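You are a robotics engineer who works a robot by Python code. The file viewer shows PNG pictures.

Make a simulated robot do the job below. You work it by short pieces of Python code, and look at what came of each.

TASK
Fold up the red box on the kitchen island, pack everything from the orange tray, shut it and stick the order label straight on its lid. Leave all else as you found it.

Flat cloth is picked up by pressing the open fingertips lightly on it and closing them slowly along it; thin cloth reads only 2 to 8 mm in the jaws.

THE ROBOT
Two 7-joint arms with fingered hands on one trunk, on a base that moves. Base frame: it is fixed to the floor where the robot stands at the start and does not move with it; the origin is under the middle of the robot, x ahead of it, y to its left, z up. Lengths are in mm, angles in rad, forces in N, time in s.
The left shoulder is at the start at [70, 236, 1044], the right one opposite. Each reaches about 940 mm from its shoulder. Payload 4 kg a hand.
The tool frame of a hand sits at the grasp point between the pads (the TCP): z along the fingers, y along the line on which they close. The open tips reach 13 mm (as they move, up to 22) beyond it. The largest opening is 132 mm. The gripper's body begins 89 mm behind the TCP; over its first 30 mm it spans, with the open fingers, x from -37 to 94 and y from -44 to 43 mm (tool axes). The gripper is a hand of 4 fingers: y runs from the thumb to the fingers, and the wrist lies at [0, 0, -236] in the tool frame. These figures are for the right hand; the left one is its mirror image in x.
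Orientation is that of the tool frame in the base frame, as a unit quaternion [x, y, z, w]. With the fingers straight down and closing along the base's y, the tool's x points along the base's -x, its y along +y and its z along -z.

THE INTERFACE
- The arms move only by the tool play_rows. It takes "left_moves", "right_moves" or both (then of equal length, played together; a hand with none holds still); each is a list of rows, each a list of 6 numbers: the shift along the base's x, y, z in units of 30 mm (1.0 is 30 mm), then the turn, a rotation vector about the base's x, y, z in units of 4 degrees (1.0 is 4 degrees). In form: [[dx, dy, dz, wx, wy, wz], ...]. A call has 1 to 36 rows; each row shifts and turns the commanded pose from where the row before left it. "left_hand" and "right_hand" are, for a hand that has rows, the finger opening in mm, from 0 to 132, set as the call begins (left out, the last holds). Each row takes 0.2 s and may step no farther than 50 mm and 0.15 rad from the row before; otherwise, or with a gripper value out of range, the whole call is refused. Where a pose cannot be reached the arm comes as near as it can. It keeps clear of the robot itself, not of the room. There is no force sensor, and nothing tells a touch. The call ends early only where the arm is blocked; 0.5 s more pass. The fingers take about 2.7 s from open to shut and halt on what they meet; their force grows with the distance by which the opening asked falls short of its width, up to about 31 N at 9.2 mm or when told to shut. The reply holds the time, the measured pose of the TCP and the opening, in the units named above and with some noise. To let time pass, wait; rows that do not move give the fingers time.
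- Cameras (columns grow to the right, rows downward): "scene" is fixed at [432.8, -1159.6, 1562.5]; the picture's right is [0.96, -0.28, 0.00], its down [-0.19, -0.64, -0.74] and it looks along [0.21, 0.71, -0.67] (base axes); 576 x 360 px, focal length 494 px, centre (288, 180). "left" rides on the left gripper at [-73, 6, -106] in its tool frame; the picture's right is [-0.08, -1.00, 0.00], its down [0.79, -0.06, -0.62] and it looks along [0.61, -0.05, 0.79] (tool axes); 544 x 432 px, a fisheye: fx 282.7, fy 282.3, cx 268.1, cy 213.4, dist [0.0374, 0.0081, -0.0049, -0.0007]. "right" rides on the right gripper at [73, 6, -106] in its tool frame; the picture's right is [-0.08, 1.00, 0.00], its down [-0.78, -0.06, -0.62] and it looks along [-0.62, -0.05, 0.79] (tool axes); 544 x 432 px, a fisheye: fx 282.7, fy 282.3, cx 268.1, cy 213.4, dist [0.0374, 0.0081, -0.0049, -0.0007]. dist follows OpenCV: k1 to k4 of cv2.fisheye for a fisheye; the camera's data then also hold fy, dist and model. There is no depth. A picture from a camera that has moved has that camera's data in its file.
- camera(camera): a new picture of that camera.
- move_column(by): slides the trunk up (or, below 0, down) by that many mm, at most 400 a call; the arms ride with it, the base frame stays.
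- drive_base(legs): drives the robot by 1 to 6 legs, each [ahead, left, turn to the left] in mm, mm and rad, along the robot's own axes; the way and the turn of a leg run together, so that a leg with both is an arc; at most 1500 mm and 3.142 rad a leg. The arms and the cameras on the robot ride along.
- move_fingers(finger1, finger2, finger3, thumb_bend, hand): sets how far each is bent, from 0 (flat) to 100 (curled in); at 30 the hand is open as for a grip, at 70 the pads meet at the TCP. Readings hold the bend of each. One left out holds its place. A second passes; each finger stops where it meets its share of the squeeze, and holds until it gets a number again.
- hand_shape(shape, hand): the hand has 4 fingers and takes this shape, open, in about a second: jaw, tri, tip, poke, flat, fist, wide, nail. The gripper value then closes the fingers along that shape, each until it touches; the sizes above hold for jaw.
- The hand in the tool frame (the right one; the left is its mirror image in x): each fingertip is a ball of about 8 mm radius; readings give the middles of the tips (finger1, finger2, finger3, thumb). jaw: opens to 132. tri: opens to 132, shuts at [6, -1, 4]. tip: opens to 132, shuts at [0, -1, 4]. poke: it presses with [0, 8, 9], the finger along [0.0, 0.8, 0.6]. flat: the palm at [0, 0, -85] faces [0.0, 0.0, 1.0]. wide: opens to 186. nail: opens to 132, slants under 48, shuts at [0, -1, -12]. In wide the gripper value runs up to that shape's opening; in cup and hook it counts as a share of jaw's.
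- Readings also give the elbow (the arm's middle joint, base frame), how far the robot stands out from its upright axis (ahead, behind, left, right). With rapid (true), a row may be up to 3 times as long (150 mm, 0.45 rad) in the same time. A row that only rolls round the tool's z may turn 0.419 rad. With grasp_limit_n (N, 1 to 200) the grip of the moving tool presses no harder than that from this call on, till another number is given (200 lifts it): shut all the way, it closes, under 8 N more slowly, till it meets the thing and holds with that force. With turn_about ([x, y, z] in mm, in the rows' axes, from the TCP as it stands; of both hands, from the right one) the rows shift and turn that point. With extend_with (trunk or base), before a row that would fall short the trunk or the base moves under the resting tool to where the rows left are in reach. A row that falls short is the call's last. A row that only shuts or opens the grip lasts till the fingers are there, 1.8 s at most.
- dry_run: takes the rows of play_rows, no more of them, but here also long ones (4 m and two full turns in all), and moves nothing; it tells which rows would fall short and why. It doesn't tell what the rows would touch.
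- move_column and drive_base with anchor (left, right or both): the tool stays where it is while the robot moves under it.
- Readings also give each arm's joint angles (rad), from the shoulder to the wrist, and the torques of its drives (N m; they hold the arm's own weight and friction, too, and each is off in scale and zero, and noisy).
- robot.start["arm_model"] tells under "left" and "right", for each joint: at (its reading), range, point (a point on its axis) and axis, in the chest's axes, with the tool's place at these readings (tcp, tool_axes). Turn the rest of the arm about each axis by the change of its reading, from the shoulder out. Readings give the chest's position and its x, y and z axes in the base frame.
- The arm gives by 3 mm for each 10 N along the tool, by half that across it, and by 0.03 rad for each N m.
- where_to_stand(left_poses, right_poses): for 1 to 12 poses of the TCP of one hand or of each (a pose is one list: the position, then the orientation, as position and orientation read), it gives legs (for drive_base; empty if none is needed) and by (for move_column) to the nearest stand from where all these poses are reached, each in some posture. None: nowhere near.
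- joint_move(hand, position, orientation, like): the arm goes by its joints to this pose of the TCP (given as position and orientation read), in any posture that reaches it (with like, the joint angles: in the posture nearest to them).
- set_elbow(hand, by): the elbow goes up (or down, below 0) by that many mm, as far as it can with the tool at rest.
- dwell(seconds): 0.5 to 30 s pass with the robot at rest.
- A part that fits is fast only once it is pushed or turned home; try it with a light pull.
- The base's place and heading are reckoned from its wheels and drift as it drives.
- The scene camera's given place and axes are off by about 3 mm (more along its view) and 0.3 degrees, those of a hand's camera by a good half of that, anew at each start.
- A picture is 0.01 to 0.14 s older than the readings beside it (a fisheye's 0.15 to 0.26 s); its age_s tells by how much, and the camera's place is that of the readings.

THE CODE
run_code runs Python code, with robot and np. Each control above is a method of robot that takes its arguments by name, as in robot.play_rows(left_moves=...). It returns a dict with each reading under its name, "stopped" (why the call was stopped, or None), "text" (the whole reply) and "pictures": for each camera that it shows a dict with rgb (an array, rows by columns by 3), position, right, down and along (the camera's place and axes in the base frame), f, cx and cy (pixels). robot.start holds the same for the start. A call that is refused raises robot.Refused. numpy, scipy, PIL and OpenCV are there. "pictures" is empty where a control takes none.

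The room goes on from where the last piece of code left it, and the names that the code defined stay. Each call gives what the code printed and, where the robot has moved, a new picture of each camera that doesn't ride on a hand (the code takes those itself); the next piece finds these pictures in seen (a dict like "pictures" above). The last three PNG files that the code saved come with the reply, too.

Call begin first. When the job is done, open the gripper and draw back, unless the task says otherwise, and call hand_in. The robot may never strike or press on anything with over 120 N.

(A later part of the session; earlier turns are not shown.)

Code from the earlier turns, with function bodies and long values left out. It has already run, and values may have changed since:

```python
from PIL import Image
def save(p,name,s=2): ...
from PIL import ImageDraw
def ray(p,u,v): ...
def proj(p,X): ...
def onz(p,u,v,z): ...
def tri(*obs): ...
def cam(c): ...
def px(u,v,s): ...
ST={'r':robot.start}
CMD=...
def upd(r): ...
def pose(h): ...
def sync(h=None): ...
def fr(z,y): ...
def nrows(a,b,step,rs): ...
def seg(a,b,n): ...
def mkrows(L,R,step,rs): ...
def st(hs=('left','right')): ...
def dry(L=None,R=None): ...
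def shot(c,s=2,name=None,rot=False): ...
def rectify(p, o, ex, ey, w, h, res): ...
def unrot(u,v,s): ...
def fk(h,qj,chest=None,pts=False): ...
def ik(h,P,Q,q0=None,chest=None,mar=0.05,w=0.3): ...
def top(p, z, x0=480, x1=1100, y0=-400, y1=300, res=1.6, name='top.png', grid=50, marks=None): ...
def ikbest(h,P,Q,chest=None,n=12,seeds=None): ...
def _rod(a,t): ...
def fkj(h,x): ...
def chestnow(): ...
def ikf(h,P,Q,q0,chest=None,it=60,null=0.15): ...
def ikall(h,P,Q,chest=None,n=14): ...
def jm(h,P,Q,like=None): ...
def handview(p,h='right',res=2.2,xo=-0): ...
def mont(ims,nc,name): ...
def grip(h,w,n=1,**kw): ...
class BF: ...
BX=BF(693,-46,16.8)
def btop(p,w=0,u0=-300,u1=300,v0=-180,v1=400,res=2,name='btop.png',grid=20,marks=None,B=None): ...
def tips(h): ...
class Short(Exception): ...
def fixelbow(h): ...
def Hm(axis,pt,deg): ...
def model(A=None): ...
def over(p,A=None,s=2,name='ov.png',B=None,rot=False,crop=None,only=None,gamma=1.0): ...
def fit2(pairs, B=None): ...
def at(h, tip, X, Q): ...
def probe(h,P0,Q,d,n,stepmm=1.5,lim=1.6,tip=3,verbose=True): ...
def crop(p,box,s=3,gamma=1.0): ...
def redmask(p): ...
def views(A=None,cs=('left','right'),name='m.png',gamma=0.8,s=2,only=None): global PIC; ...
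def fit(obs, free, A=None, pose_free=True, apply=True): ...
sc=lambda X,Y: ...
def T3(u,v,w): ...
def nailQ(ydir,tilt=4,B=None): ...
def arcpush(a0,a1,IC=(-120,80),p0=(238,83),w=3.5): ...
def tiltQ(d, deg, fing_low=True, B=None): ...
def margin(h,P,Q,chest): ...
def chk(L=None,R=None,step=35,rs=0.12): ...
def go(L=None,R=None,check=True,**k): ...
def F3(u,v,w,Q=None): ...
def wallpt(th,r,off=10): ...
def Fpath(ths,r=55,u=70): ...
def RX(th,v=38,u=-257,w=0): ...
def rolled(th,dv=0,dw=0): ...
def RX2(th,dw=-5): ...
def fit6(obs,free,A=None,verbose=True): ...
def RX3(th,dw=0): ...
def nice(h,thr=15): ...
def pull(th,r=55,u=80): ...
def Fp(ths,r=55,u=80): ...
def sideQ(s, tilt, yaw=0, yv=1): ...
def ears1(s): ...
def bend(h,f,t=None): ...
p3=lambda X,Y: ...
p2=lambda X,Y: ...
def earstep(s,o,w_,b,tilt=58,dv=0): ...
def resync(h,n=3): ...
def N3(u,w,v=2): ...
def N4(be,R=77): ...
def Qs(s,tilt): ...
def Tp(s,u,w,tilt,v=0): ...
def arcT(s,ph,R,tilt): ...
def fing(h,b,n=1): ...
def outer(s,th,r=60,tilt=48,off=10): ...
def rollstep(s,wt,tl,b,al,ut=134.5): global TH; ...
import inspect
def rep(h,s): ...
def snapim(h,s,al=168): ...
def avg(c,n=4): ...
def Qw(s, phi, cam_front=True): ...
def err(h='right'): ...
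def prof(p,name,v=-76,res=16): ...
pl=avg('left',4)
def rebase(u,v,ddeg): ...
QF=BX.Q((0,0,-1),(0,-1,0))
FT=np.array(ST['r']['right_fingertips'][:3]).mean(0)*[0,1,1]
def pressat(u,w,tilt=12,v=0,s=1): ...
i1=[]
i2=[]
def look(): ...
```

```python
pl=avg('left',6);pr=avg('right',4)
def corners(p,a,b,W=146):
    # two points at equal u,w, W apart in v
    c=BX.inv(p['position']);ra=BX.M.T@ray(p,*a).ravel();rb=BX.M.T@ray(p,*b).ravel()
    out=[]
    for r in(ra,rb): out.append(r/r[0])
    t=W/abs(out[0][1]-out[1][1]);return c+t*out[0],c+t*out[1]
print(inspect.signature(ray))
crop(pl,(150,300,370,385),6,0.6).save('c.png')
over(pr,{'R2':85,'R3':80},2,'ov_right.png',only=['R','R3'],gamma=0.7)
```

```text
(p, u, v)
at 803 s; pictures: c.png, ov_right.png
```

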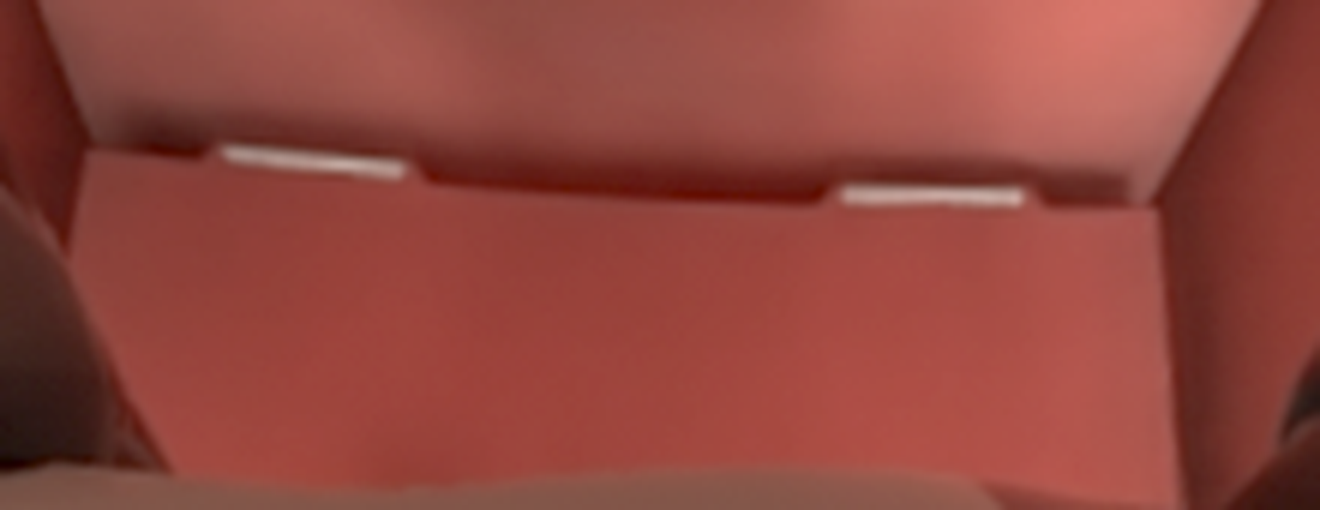

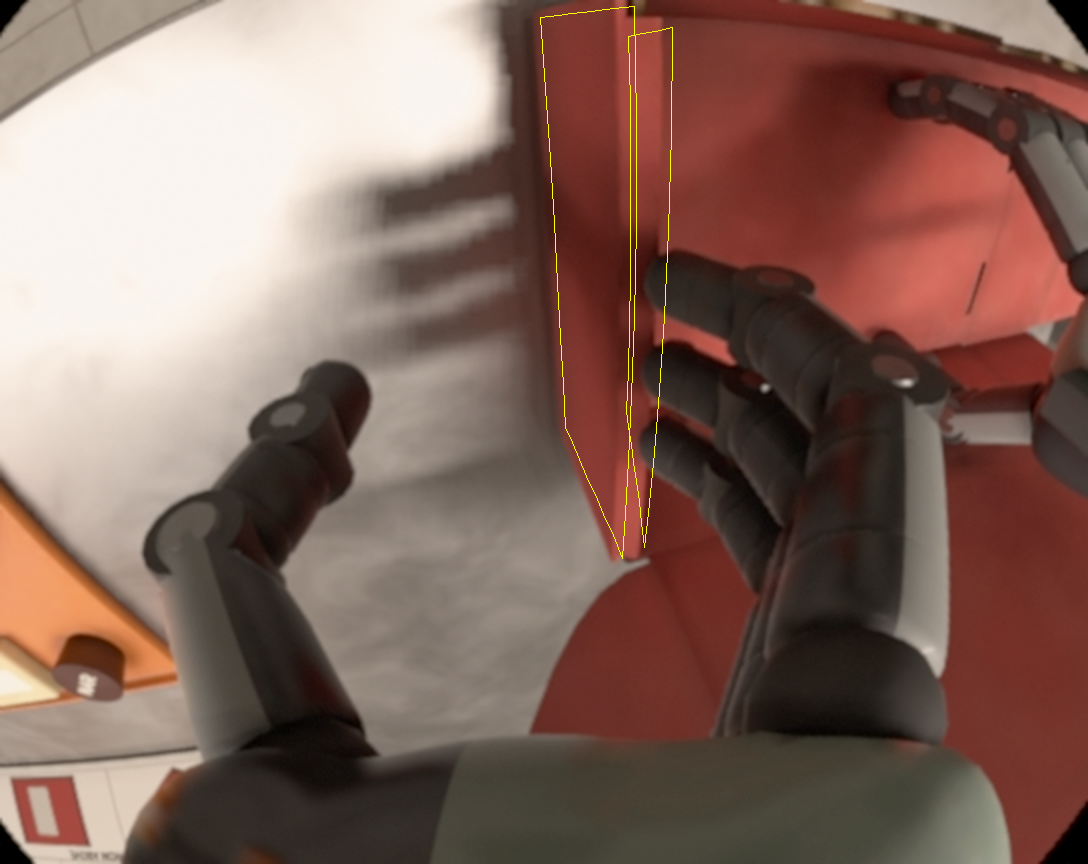

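```python
f=lambda x,y:(150+(x+.5)/6-.5,300+(y+.5)/6-.5)
print(corners(pl,f(88,150),f(1158,205),146))
print('tabs',corners(pl,f(315,162),f(932,195),85))
for w in (0,3,6,10): print(w,BX.inv(onz(pl,*f(88,150),862+w)),BX.inv(onz(pl,*f(1158,205),862+w)),BX.inv(onz(pl,*f(315,162),862+w)),BX.inv(onz(pl,*f(932,195),862+w)))
print(np.round(ST['r']['right_joint torques'],1))
```

```text
Traceback (most recent call last):
  File "code126", line 2, in <module>
    print(corners(pl,f(88,150),f(1158,205),146))
          ~~~~~~~^^^^^^^^^^^^^^^^^^^^^^^^^^^^^^
  File "code125", line 4, in corners
    c=BX.inv(p['position']);ra=BX.M.T@ray(p,*a).ravel();rb=BX.M.T@ray(p,*b).ravel()
                                      ^^^^^^^^^^^^^^^
AttributeError: 'tuple' object has no attribute 'ravel'
at 803 s; pictures: none, as the robot has not moved
```

```python
def corners(p,a,b,W=146):
    c=BX.inv(p['position']);ra=BX.M.T@np.ravel(ray(p,*a)[1]);rb=BX.M.T@np.ravel(ray(p,*b)[1])
    out=[r/r[0] for r in(ra,rb)]
    t=W/abs(out[0][1]-out[1][1]);return c+t*out[0],c+t*out[1]
print(corners(pl,f(88,150),f(1158,205),146))
print('tabs',corners(pl,f(315,162),f(932,195),85))
for w in (0,3,6,10): print(w,BX.inv(onz(pl,*f(88,150),862+w)),BX.inv(onz(pl,*f(1158,205),862+w)),BX.inv(onz(pl,*f(315,162),862+w)),BX.inv(onz(pl,*f(932,195),862+w)))
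print(np.round(ST['r']['right_joint torques'],1))
```

```text
(array([ 92.5, -71.7,  10.5]), array([92.5, 74.3, 10.5]))
tabs (array([ 97.4, -41.4,   5.8]), array([97.4, 43.6,  6.1]))
0 [112.4 -78.4   0. ] [112.5  81.8   0. ] [108.3 -43.3   0. ] [108.7  46.1   0. ]
3 [106.7 -76.5   3. ] [106.8  79.6   3. ] [102.7 -42.3   3. ] [103.1  44.9   3. ]
6 [101.  -74.6   6. ] [101.1  77.5   6. ] [ 97.1 -41.3   6. ] [97.5 43.7  6. ]
10 [ 93.5 -72.1  10. ] [93.5 74.7 10. ] [ 89.7 -39.9  10. ] [90. 42. 10.]
[ 9.7 -3.7  3.3 -1.2 -2.  -0.3 -0. ]
at 803 s; pictures: none, as the robot has not moved
```

```python
i1=[];i2=[]
pressat(120,84);look();pressat(121,96);look()
mont(i1,2,'d.png')
go(R=(BX.P(140,0,115),Qs(1,0)),step=10,quiet=True)
bend('right',60,45)
F1=np.array(ST['r']['right_fingertips'][0]);print(F1)
for phi in (50,60):
    Q=Qw(1,phi);P=at('right',F1,BX.P(121,5,85),Q)
    x,e,m,el=ikf('right',P,Q,ST['r']['right_joint angles']);print(phi,np.round(x,2),round(e,1),round(m,2),BX.inv(P+Q.apply([73,6,-106])))
```

```text
(120, 84) [0.2, -1.3, 0.0] 72.7 [54.0, 54.0, 54.0, 46.0] u,w [[119.1, 82.1], [119.3, 83.6], [119.4, 84.6], [202.2, 66.1]] err [ 0.2  1.1 -0.6]
(121, 96) [-0.0, -1.1, 0.1] 71.3 [55.0, 55.0, 55.0, 46.0] u,w [[119.9, 92.8], [119.5, 93.2], [119.6, 93.4], [202.0, 76.6]] err [-1.   1.5 -2.3]
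[22.2 24.3  5.1]
50 [ 2.2  0.1 -2.4  2.5 -1.3 -0.7  2.5] 0.0 0.0 [ 139.3 -112.8  117.5]
60 [ 2.1 -0.3 -2.6  2.5 -1.5 -0.8  3. ] 39.7 0.0 [ 139.3 -116.6   96.6]
at 808 s; pictures: scene, d.png
```

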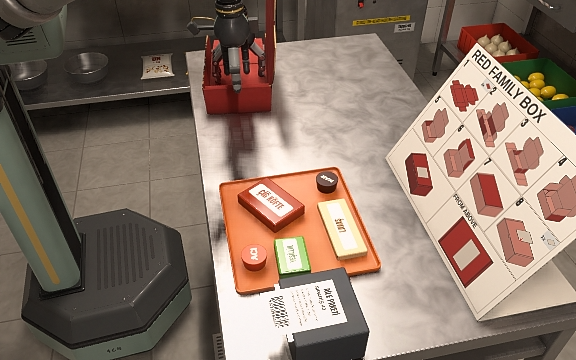

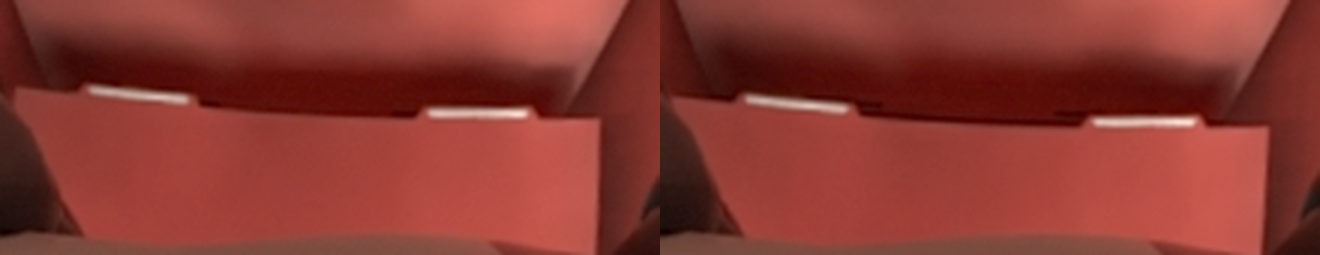

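```python
print(ST['r']['chest_position'] if 'chest_position' in ST['r'] else [k for k in ST['r'].keys()])
r=upd(robot.move_column(by=100,anchor='both'));print(r['stopped']);st()
for phi in (50,60):
    Q=Qw(1,phi);P=at('right',F1,BX.P(121,5,85),Q)
    x,e,m,el=ikf('right',P,Q,ST['r']['right_joint angles']);print(phi,np.round(x,2),round(e,1),round(m,2),BX.inv(P+Q.apply([73,6,-106])))
```

```text
['stopped', 'text', 'time_s', 'left_position', 'left_orientation', 'left_grip_width', 'left_shape', 'left_bend', 'left_fingertips', 'left_joint angles', 'left_joint torques', 'left_elbow', 'right_position', 'right_orientation', 'right_grip_width', 'right_shape', 'right_bend', 'right_fingertips', 'right_joint angles', 'right_joint torques', 'right_elbow', 'trunk travel left (down, up)', 'robot x, y, heading', 'stands out', 'chest position', 'chest axes', 'pictures']
None
left pos [638.7  31.  876.3] err [ 4.1 -0.3  8.3] rerr [-0.1  0.3 -0.1] z [-0.01, -0.0, -1.0] y [-0.98, 0.2, 0.01] w 99.4 jaw q [1.7, -0.0, -2.22, 1.46, -0.94, 0.2, -0.3]
right pos [ 601.5 -146.1  974.9] err [ 2.3 -0.9 -2.1] rerr [-0.  -1.4  0.3] z [0.02, -0.0, -1.0] y [0.19, 0.98, 0.0] w 64.0 fingers q [1.94, 0.61, -2.17, 2.0, -1.09, 0.1, 1.52]
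50 [ 1.9  0.1 -2.5  2.3 -1.4 -0.9  2.7] 0.0 0.03 [ 139.3 -112.8  117.5]
60 [ 1.8 -0.4 -2.6  2.4 -1.5 -0.9  3. ] 141.2 0.0 [ 139.3 -116.6   96.6]
at 810 s; pictures: scene
```

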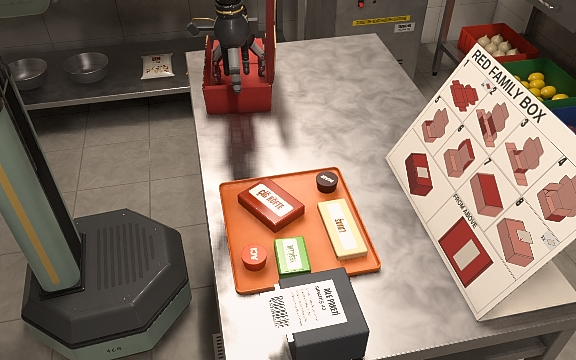

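```python
print(ST['r']['chest position'],ST['r']['robot x, y, heading'])
for phi in (45,55):
  Q=Qw(1,phi);P=at('right',F1,BX.P(121,5,85),Q)
  for dx in (0,60,120,180):
    for dz in (0,100,200):
        x,e,m,el=ikf('right',P+[dx,0,dz],Q,ST['r']['right_joint angles']);x2,e2,m2,_=ikf('left',CMD['left'][0]+[dx,0,dz],CMD['left'][1],ST['r']['left_joint angles'])
        print(phi,dx,-dz,np.round(x,2),round(e,1),round(m,2),'L',round(e2,1),round(m2,2))
```

```text
[123.6, 36.7, 1321.1] [119.0, 35.1, -0.002]
45 0 0 [ 1.9  0.3 -2.4  2.3 -1.3 -0.9  2.3] 0.0 0.14 L 0.0 0.39
45 0 -100 [ 2.2  0.3 -2.4  2.5 -1.2 -0.7  2.3] 0.0 0.03 L 0.0 0.4
45 0 -200 [ 2.5  0.5 -2.2  2.5 -1.2 -0.3  2.1] 6.1 0.0 L 0.0 0.42
45 60 0 [ 1.7  0.5 -2.2  2.1 -1.2 -0.9  1.8] 0.0 0.24 L 0.0 0.36
45 60 -100 [ 2.1  0.5 -2.3  2.3 -1.2 -0.6  1.9] 0.0 0.23 L 0.0 0.37
45 60 -200 [ 2.4  0.5 -2.2  2.3 -1.2 -0.4  1.9] 0.0 0.19 L 0.0 0.38
45 120 0 [ 1.6  0.6 -2.   1.9 -1.1 -0.9  1.4] 0.0 0.35 L 0.0 0.19
45 120 -100 [ 2.   0.6 -2.1  2.1 -1.2 -0.6  1.7] 0.0 0.29 L 0.0 0.26
45 120 -200 [ 2.3  0.5 -2.2  2.1 -1.2 -0.4  1.7] 0.0 0.28 L 0.0 0.26
45 180 0 [ 1.5  0.6 -1.8  1.7 -1.  -0.9  1.1] 0.0 0.46 L 156.8 0.0
45 180 -100 [ 1.9  0.6 -2.   1.9 -1.1 -0.6  1.4] 0.0 0.35 L 68.6 0.0
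45 180 -200 [ 2.2  0.5 -2.1  1.9 -1.1 -0.4  1.5] 0.0 0.32 L 57.6 0.0
55 0 0 [ 1.8 -0.2 -2.6  2.3 -1.5 -0.9  3. ] 67.5 0.0 L 0.0 0.39
55 0 -100 [ 2.2 -0.1 -2.5  2.5 -1.4 -0.8  2.8] 4.2 0.0 L 0.0 0.4
55 0 -200 [ 2.5  0.2 -2.3  2.5 -1.3 -0.5  2.5] 47.3 0.0 L 0.0 0.42
55 60 0 [ 1.8  0.2 -2.4  2.1 -1.4 -1.1  2.3] 0.0 0.06 L 0.0 0.36
55 60 -100 [ 2.1  0.2 -2.4  2.3 -1.3 -0.8  2.3] 0.0 0.14 L 0.0 0.37
55 60 -200 [ 2.4  0.4 -2.3  2.4 -1.3 -0.6  2.1] 0.0 0.1 L 0.0 0.38
55 120 0 [ 1.1  0.8 -1.5  2.  -0.9 -1.3  0.9] 0.0 0.5 L 0.0 0.19
55 120 -100 [ 2.   0.5 -2.2  2.1 -1.2 -0.9  1.9] 0.0 0.22 L 0.0 0.26
55 120 -200 [ 2.3  0.5 -2.2  2.2 -1.2 -0.6  1.9] 0.0 0.24 L 0.0 0.26
55 180 0 [ 1.2  0.7 -1.6  1.8 -0.7 -1.2  0.8] 0.0 0.68 L 156.8 0.0
55 180 -100 [ 1.8  0.6 -2.   1.9 -1.1 -0.9  1.5] 0.0 0.32 L 68.6 0.0
55 180 -200 [ 2.1  0.5 -2.1  2.  -1.2 -0.6  1.6] 0.0 0.29 L 57.6 0.0
at 810 s; pictures: none, as the robot has not moved
```

```python
r=upd(robot.move_column(by=-100,anchor='both'));print(r['stopped'])
r=upd(robot.drive_base(legs=[[-100,0,0]],anchor='both'));print(r['stopped'],ST['r']['robot x, y, heading']);st()
nice('right');nice('left')
Q=Qw(1,52)
go(R=(at('right',F1,BX.P(122,5,100),Q),Q),step=10); rep('right',1)
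ps=[]
def p1(u,w):
    go(R=(at('right',F1,BX.P(u,5,w),Q),Q),step=3,quiet=True);print((u,w),err(),end=' ');rep('right',1)
    p=avg('right',3);ps.append(p)
def prof(p,name=0,v=-76,res=14):
    a=rectify(p,BX.P(105,v,88),BX.u,np.array([0,0,-1.]),32,28,res)
    im=Image.fromarray((255*(a/255.)**0.5).astype(np.uint8));d=ImageDraw.Draw(im)
    for u in range(105,137,5):
        d.text(((u-105)*res,2),str(u),fill=(0,255,255))
        for w in range(60,89,5):
            X,Y=(u-105)*res,(88-w)*res;d.ellipse([X-1,Y-1,X+1,Y+1],fill=(0,255,255))
            if u==105:d.text((2,Y),str(w),fill=(0,255,255))
    return im
p1(122,92)
print(BX.inv(ps[0]['position']))
prof(ps[0]).save('c.png');views({'R2':45,'R3':95},('right','left'),0.7)
```

```text
None
None [20.7, 37.0, 0.002]
left pos [637.6  31.6 875.5] err [3.  0.3 7.5] rerr [0.2 0.6 0.1] z [-0.01, 0.0, -1.0] y [-0.98, 0.2, 0.01] w 101.6 jaw q [1.83, -0.1, -2.25, 1.08, -1.04, 0.55, -0.53]
right pos [ 600.7 -143.9  973.8] err [ 1.5  1.3 -3.2] rerr [ 0.1 -1.2  0.6] z [0.02, 0.0, -1.0] y [0.19, 0.98, 0.01] w 64.0 fingers q [2.07, 0.48, -2.15, 1.62, -1.21, 0.4, 1.29]
elbow left -17 [1.79, -0.09, -2.16, 1.05, -1.14, 0.48, -0.6]
right pos [ 614.1 -151.8  979.8] err [ 1.8  2.5 -2.8] rerr [-0.4 -1.1  0.4] z [0.79, -0.15, -0.6] y [0.19, 0.98, -0.0] w 64.0 fingers q [2.08, 0.44, -2.27, 2.22, -1.25, -0.77, 1.96]
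64.0 [60.0, 60.0, 60.0, 46.0] u,w [[119.3, 96.9], [119.5, 115.6], [118.6, 132.4], [194.5, 115.9]] err [-2.8  1.3 -2.8]
(122, 92) [-0.4, -1.1, 0.4] 64.0 [60.0, 60.0, 60.0, 46.0] u,w [[119.1, 89.9], [119.3, 108.6], [118.4, 125.4], [194.3, 108.9]] err [-3.   0.7 -1.8]
[ 141.  -115.4  117.5]
at 820 s; pictures: scene, c.png, ov_right.png, ov_left.png
```

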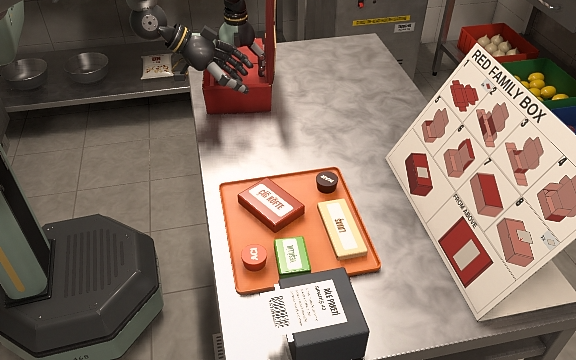

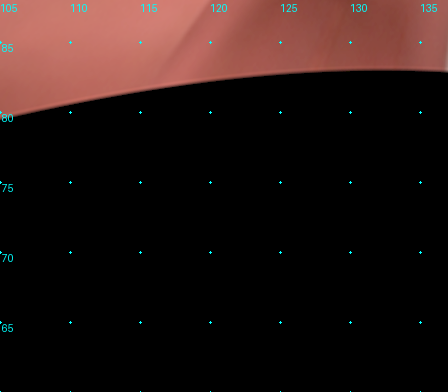

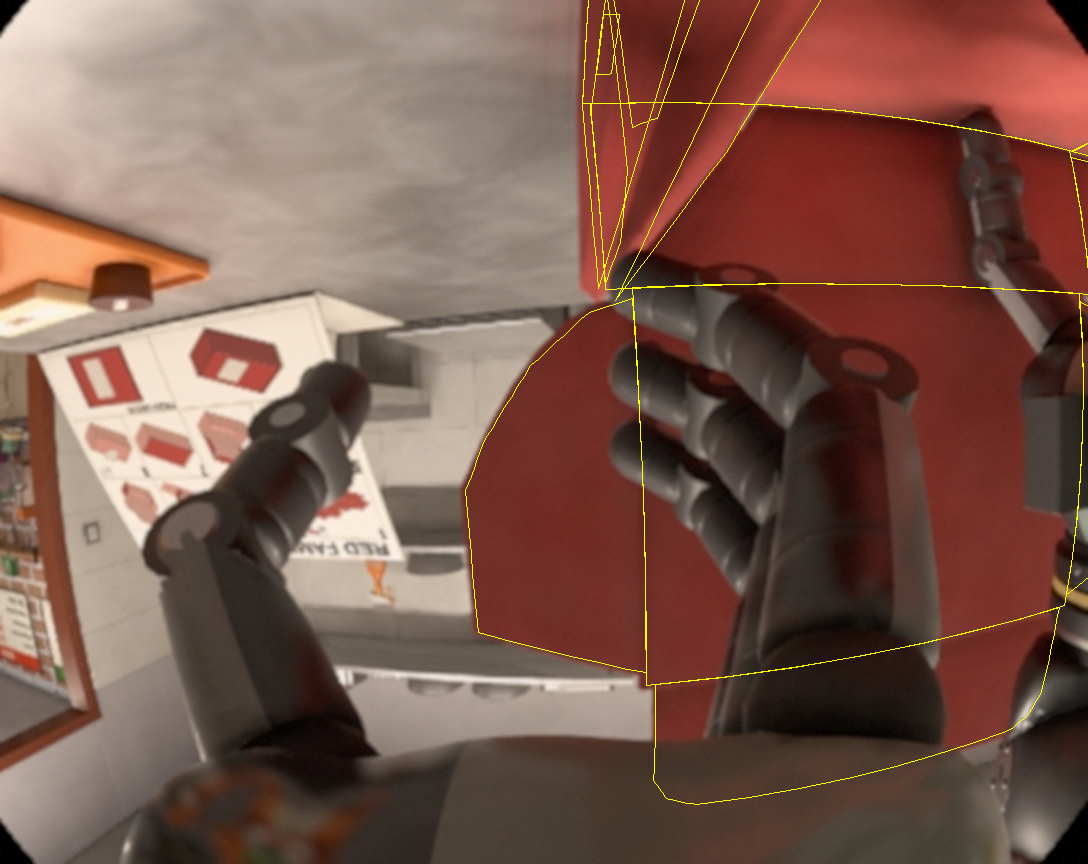

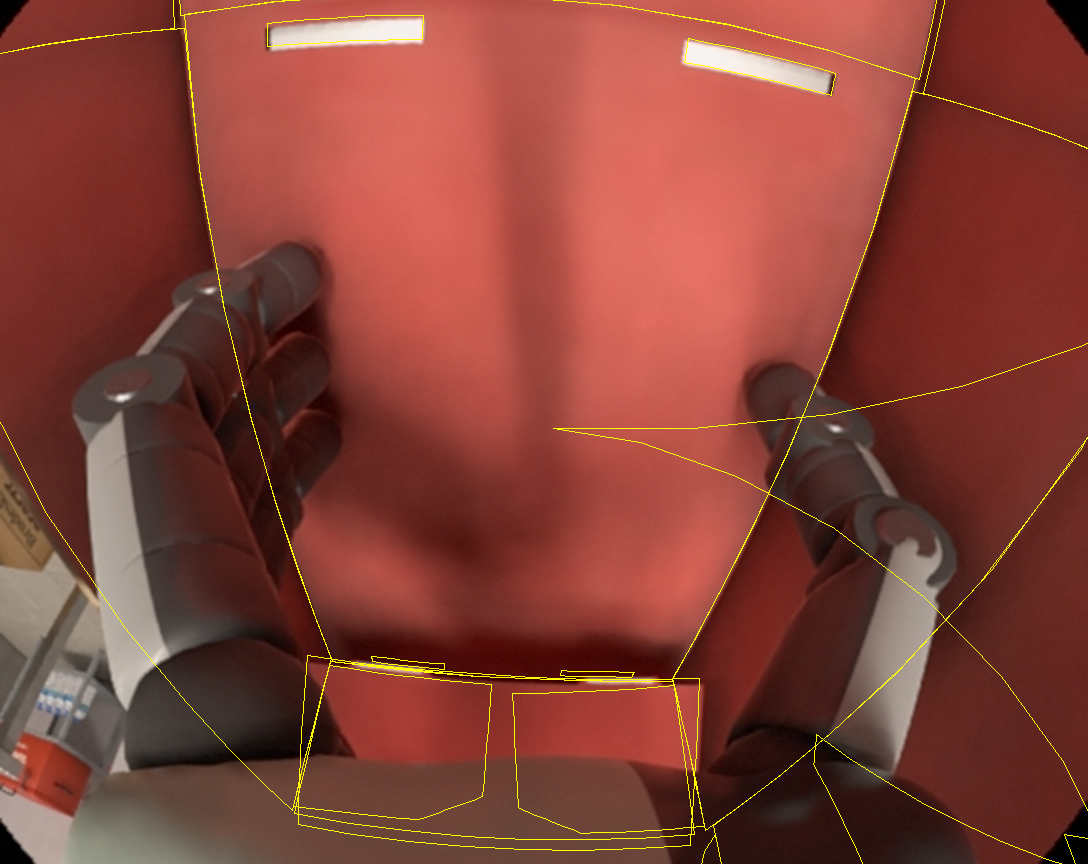

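```python
ps=[]
def p1(u,w,v=-32):
    go(R=(at('right',F1,BX.P(u,v,w),Q),Q),step=5,quiet=True);print((u,w),err(),end=' ');rep('right',1)
    p=avg('right',3);ps.append(p)
for u,w in ((125,92),(125,85),(124,81),(123,77),(122,73)): p1(u,w)
mont([prof(p) for p in ps],3,'c.png');views({'R2':65,'R3':95},('right',),0.7)
```

```text
(125, 92) [-0.4, -1.1, 0.4] 64.0 [60.0, 60.0, 60.0, 46.0] u,w [[123.4, 89.2], [123.6, 107.9], [122.7, 124.7], [198.6, 108.2]] err [-1.7  1.2 -2.5]
(125, 85) [0.0, -1.2, 0.6] 62.7 [61.0, 60.0, 60.0, 46.0] u,w [[123.7, 87.6], [123.9, 107.0], [123.0, 123.8], [198.9, 106.7]] err [-1.4  0.6  3.4]
(124, 81) [0.3, -1.4, 0.2] 65.5 [59.0, 60.0, 60.0, 46.0] u,w [[119.9, 85.2], [122.0, 103.3], [121.3, 120.1], [197.0, 102.6]] err [-2.3  2.1  3.6]
(123, 77) [0.8, -1.6, 0.5] 61.6 [61.0, 60.0, 60.0, 46.0] u,w [[118.5, 82.9], [116.7, 103.0], [116.1, 119.8], [191.7, 101.6]] err [-6.5 -0.   7. ]
(122, 73) [0.8, -1.9, 0.4] 63.5 [61.0, 60.0, 60.0, 46.0] u,w [[118.3, 83.1], [118.4, 100.2], [117.9, 117.1], [193.4, 98.7]] err [-3.8  1.8  8.2]
at 825 s; pictures: scene, c.png, ov_right.png
```

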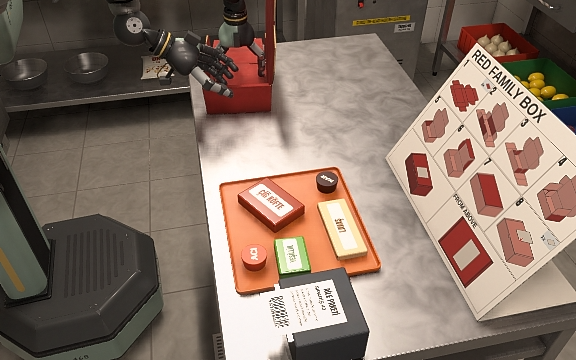

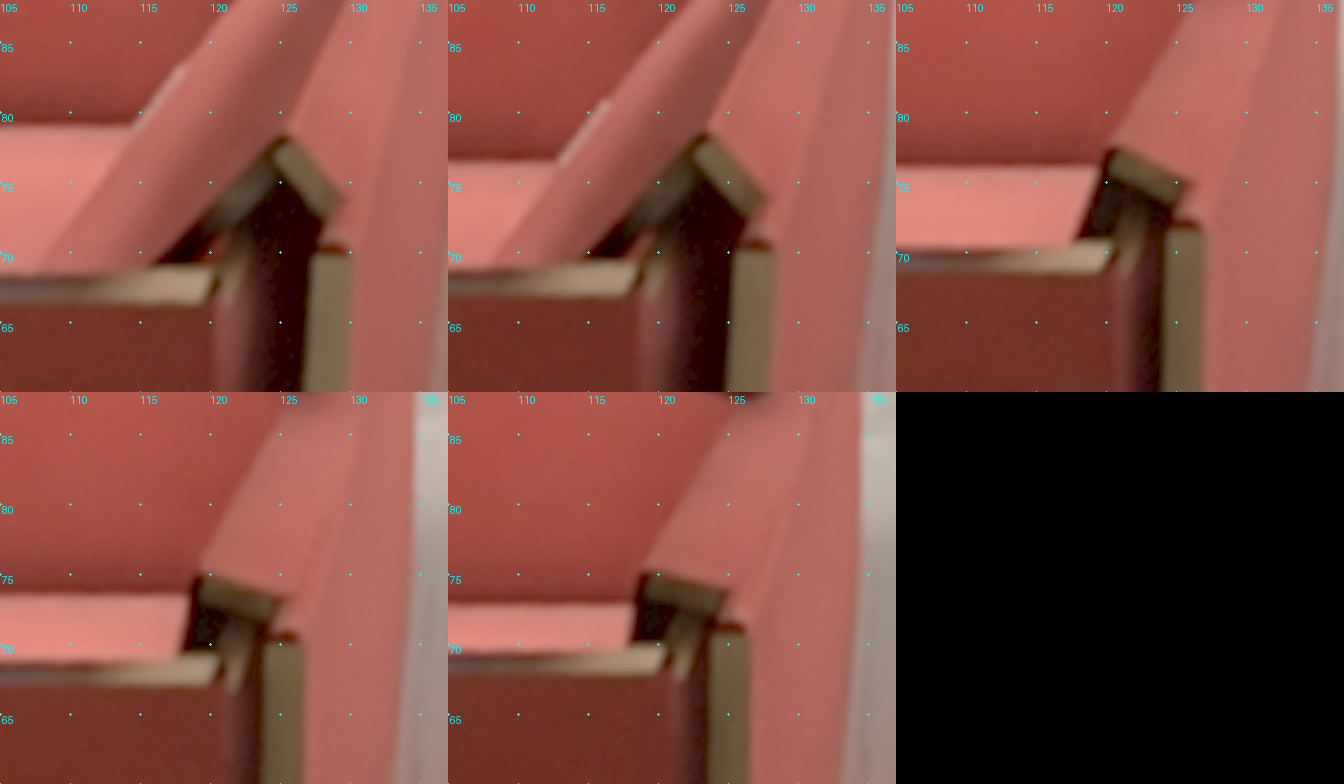

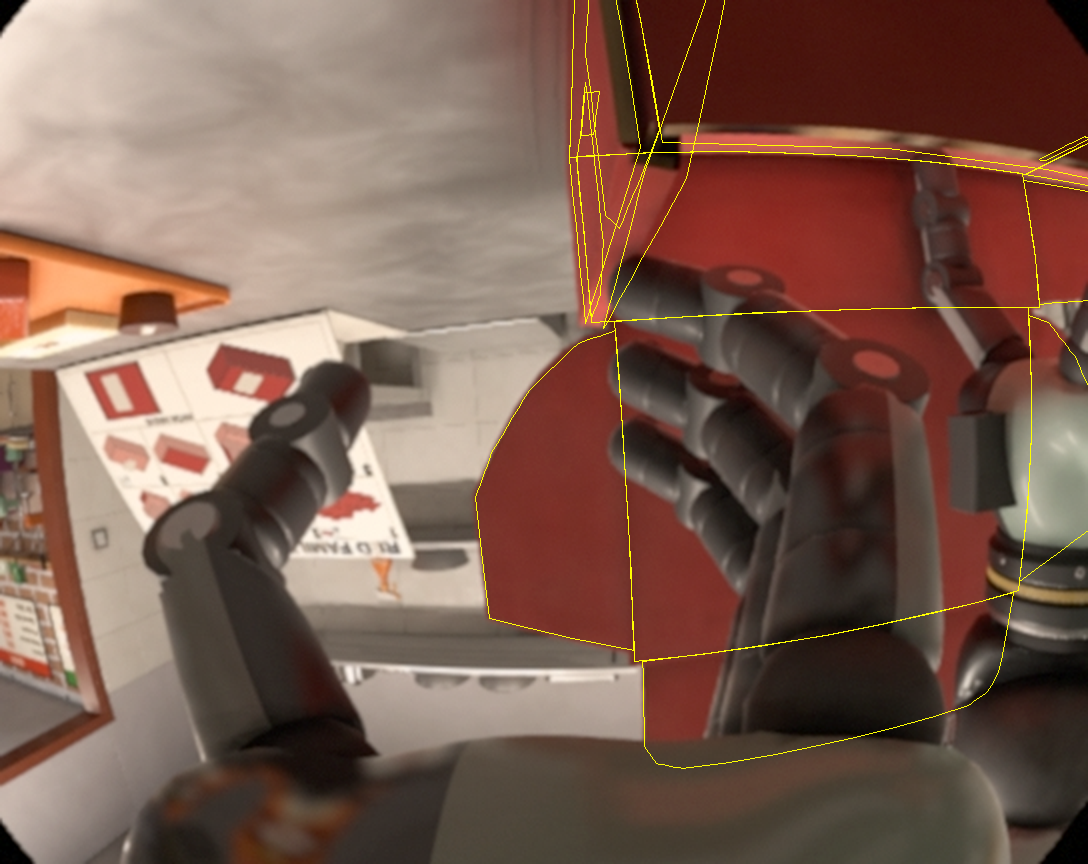

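```python
pl=avg('left',6)
crop(pl,(150,300,370,385),6,0.6).save('c.png')
def tabs(p,box=(150,300,370,385)):
    a=p['rgb'][box[1]:box[3],box[0]:box[2]].astype(float);m=a[...,1]-0.55*a[...,0];m=np.clip(m-np.percentile(m,97),0,None);m[m<0.3*m.max()]=0
    ys,xs=np.mgrid[box[1]:box[3],box[0]:box[2]];mid=(box[0]+box[2])/2-8;o=[]
    for k in (xs<mid,xs>=mid): w=m*k;o.append(((w*xs).sum()/w.sum(),(w*ys).sum()/w.sum()))
    return o
print(np.round(ST['r']['right_joint torques'],1))
```

```text
[ 4.1 -2.   1.7  3.5  1.6  3.7 -0.5]
at 825 s; pictures: c.png
```

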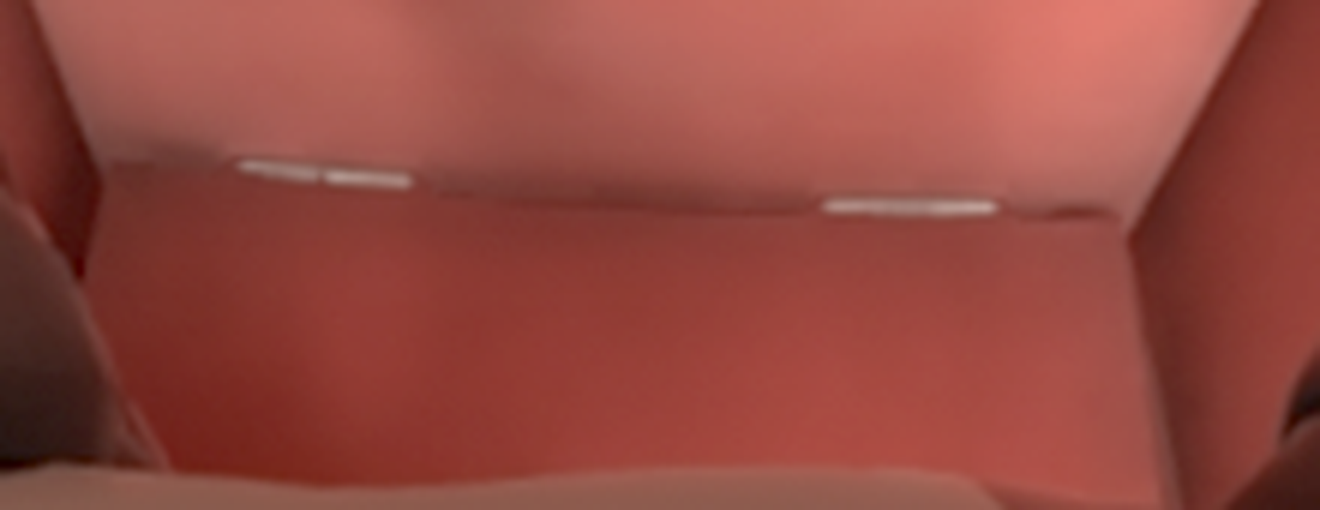

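```python
QHL=BX.Q((0,0,-1),(1,0,0))
go(L=(BX.P(-40,0,35),QF),step=8,lh=50,quiet=True)
Qp=tiltQ((1,0,0),15,fing_low=False);print(np.round(BX.M.T@Qp.as_matrix(),2))
go(L=[(BX.P(-40,0,40),QHL),(BX.P(-30,10,40),Qp)],step=10,rs=0.1)
bend('left',12,100);print(ST['r']['left_fingertips'])
FL_=np.array(ST['r']['left_fingertips'][:3]).mean(0)*[0,1,1]
def pushat(u,w,v=10):
    go(L=(at('left',FL_,BX.P(u,v,w),Qp),Qp),step=6,quiet=True);print((u,w),err('left'),end=' ');rep('left',1)
pushat(80,22)
views({'R2':75,'R3':97},('left','right'),0.7)
```

```text
[[-0.   1.   0.3]
 [ 1.   0.  -0. ]
 [-0.   0.3 -1. ]]
left pos [645.4  20.9 910.2] err [2.9 1.4 8.2] rerr [-0.6  0.4 -0.1] z [-0.06, -0.26, -0.96] y [-0.19, -0.94, 0.27] w 49.6 jaw q [1.72, 0.1, -1.92, 1.06, -1.14, 0.48, 0.84]
[[-22.3, 91.9, -4.1], [0.1, 91.9, -5.3], [22.9, 93.2, -4.2], [0.4, 26.5, -37.7]]
(80, 22) [-0.5, 0.5, -0.0] 68.0 [12.0, 12.0, 12.0, 100.0] u,w [[78.6, 29.5], [79.8, 31.0], [79.9, 29.6], [2.2, 48.7]] err [-0.7  2.2  6.9]
at 836 s; pictures: scene, ov_left.png, ov_right.png
```

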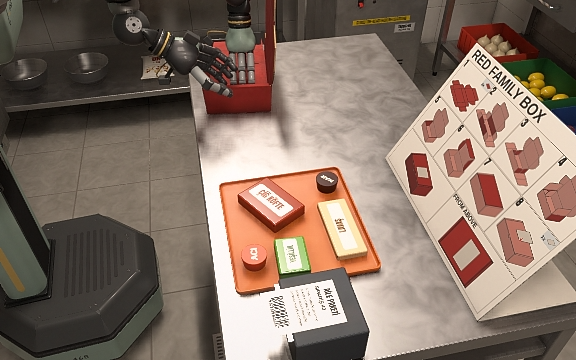

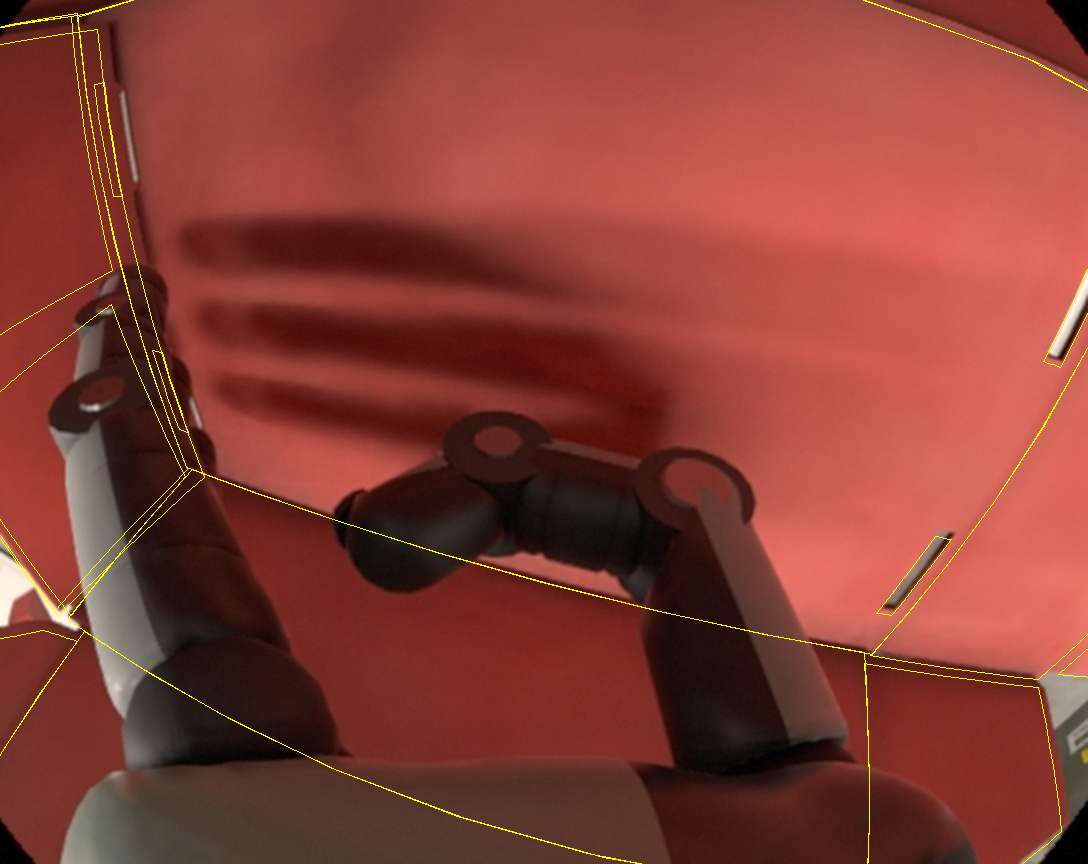

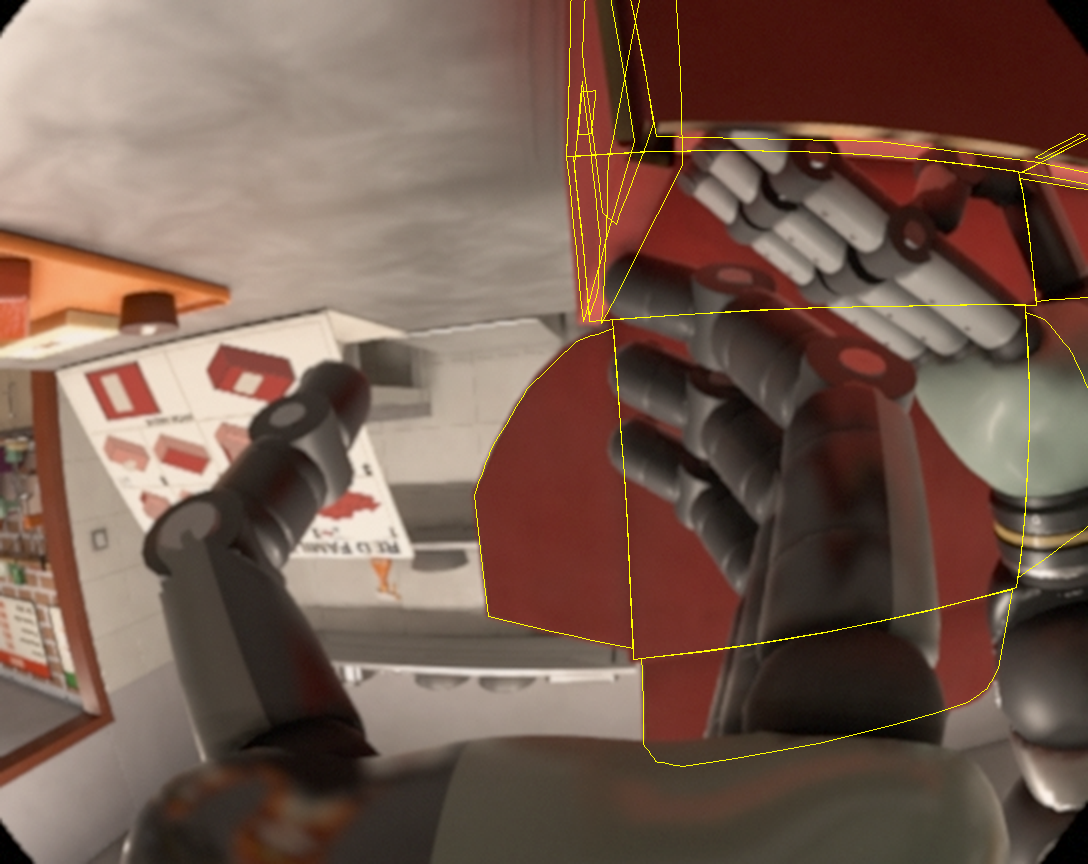

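```python
resync('left',2)
pushat(92,17)
i1=[];ps=[]
def look():
    i1.append(crop(avg('left',3),(30,20,110,130),5,0.7));ps.append(avg('right',2))
look()
for u in (98,101,104,106,108,110):
    pushat(u,17);print('  R',BX.inv(tips('right'))[0]);look()
mont(i1,4,'d.png');mont([prof(p) for p in ps[1:]],3,'c.png')
```

```text
(92, 17) [-0.6, 0.4, -0.1] 68.0 [12.0, 12.0, 12.0, 100.0] u,w [[91.6, 18.8], [92.8, 20.3], [92.9, 19.0], [15.2, 38.1]] err [ 0.3 -0.   1.3]
(98, 17) [-0.6, 0.4, -0.0] 68.0 [12.0, 12.0, 12.0, 100.0] u,w [[97.4, 17.7], [98.5, 19.3], [98.7, 17.9], [21.0, 37.0]] err [ 0.1 -0.4  0.2]
  R [118.2 -30.6  83.8]
(101, 17) [-0.6, 0.4, -0.0] 67.8 [12.0, 12.0, 12.0, 100.0] u,w [[99.6, 18.2], [100.2, 20.3], [99.4, 18.5], [22.7, 38.0]] err [-1.2  0.3  1.2]
  R [117.2 -29.8  83. ]
(104, 17) [-0.9, 0.3, -0.0] 67.1 [13.0, 12.0, 13.0, 100.0] u,w [[99.6, 19.1], [99.6, 17.2], [100.4, 18.4], [23.8, 37.2]] err [-2.8  0.4  0.3]
  R [116.9 -29.8  83. ]
(106, 17) [-1.1, 0.5, 0.1] 67.6 [13.0, 11.0, 12.0, 100.0] u,w [[100.1, 16.9], [100.8, 17.1], [100.5, 18.3], [24.1, 37.0]] err [-4.4  0.6  0.1]
  R [117.1 -29.7  82.8]
(108, 17) [-1.2, 0.6, -0.0] 67.5 [13.0, 10.0, 10.0, 100.0] u,w [[104.3, 18.6], [105.0, 20.4], [104.9, 23.7], [26.7, 38.4]] err [-3.7 -0.7  1.4]
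  R [119.5 -32.2  83. ]
(110, 17) [-1.0, 0.6, -0.0] 67.1 [12.0, 10.0, 12.0, 100.0] u,w [[106.2, 22.4], [107.1, 21.7], [105.2, 17.2], [28.9, 37.7]] err [-3.6  0.4  0.8]
  R [121.7 -32.2  83. ]
at 842 s; pictures: scene, d.png, c.png
```

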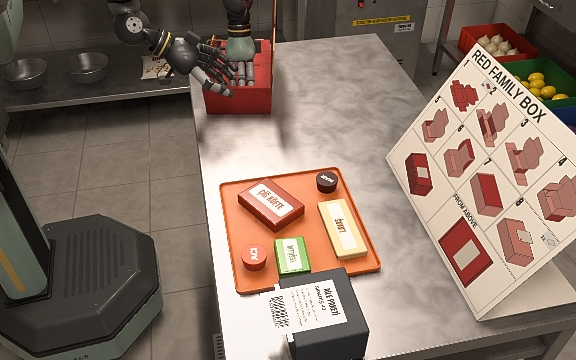

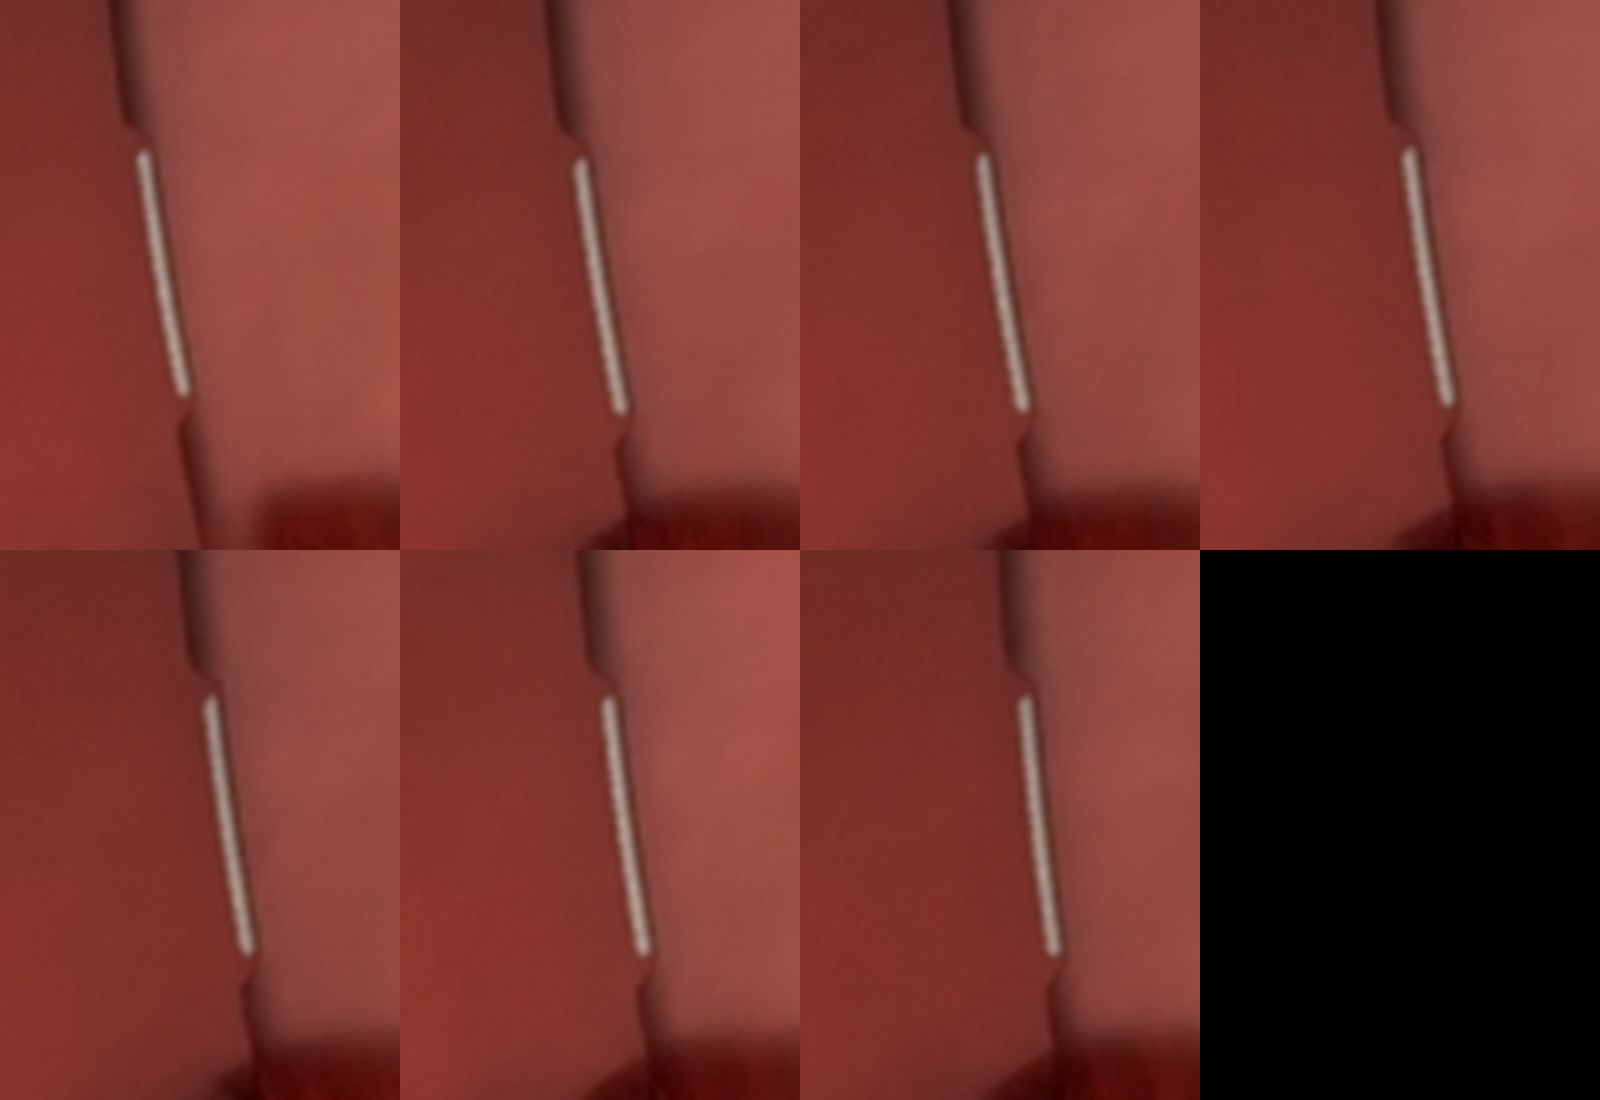

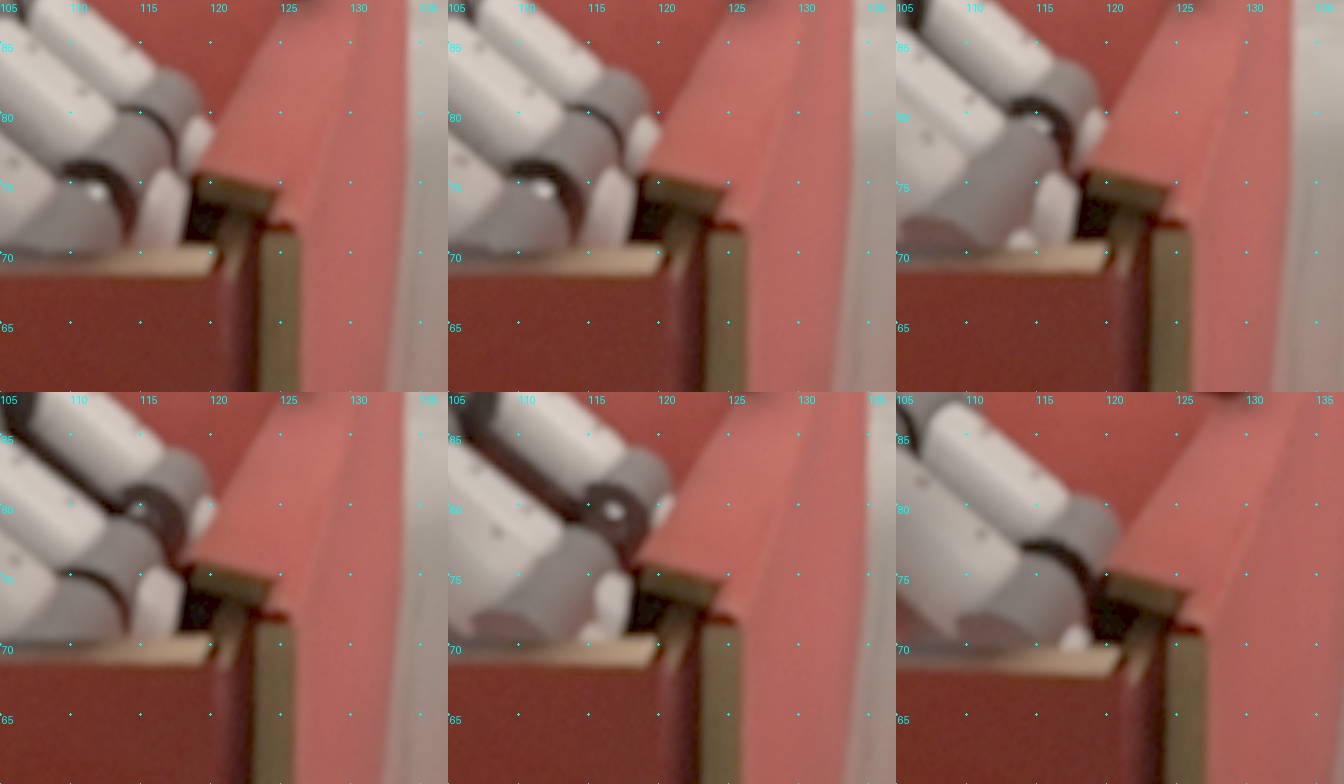

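```python
i1=[];ps=[]
def p1(u,w,v=-32):
    go(R=(at('right',F1,BX.P(u,v,w),Q),Q),step=3,quiet=True);print('R',(u,w),err(),end=' ');rep('right',1)
pushat(107,17);look()
p1(123,77);look()
p1(123,80);look()
p1(123,82);look()
pushat(109,17);look()
pushat(111,17);look()
mont(i1,3,'d.png');mont([prof(p) for p in ps],3,'c.png')
```

```text
(107, 17) [-1.1, 0.5, 0.1] 66.7 [14.0, 13.0, 6.0, 100.0] u,w [[105.4, 17.9], [105.1, 19.2], [110.3, 23.6], [29.2, 37.6]] err [-0.3  0.   0.7]
R (123, 77) [0.3, -1.5, 0.5] 62.0 [62.0, 60.0, 60.0, 46.0] u,w [[124.5, 83.5], [122.2, 100.9], [121.5, 117.7], [197.2, 100.1]] err [-1.   1.3  5.1]
R (123, 80) [0.3, -1.3, 0.3] 59.9 [63.0, 60.0, 60.0, 46.0] u,w [[122.2, 83.1], [118.9, 102.5], [118.2, 119.3], [193.9, 101.9]] err [-4.4  0.5  3.8]
R (123, 82) [-0.1, -1.1, 0.4] 63.3 [60.0, 60.0, 60.0, 46.0] u,w [[123.1, 83.1], [123.9, 102.1], [123.0, 118.8], [198.9, 102.0]] err [0.6 0.1 1.6]
(109, 17) [-0.7, 0.4, -0.0] 67.3 [12.0, 12.0, 6.0, 100.0] u,w [[105.7, 17.1], [107.9, 19.9], [111.3, 22.3], [30.3, 36.9]] err [-1.5 -0.7  0.1]
(111, 17) [-0.8, 0.4, -0.4] 67.3 [12.0, 12.0, 7.0, 100.0] u,w [[105.9, 16.8], [108.3, 19.6], [110.1, 20.6], [30.7, 36.5]] err [-3.   0.9 -0.4]
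at 846 s; pictures: scene, d.png, c.png
```

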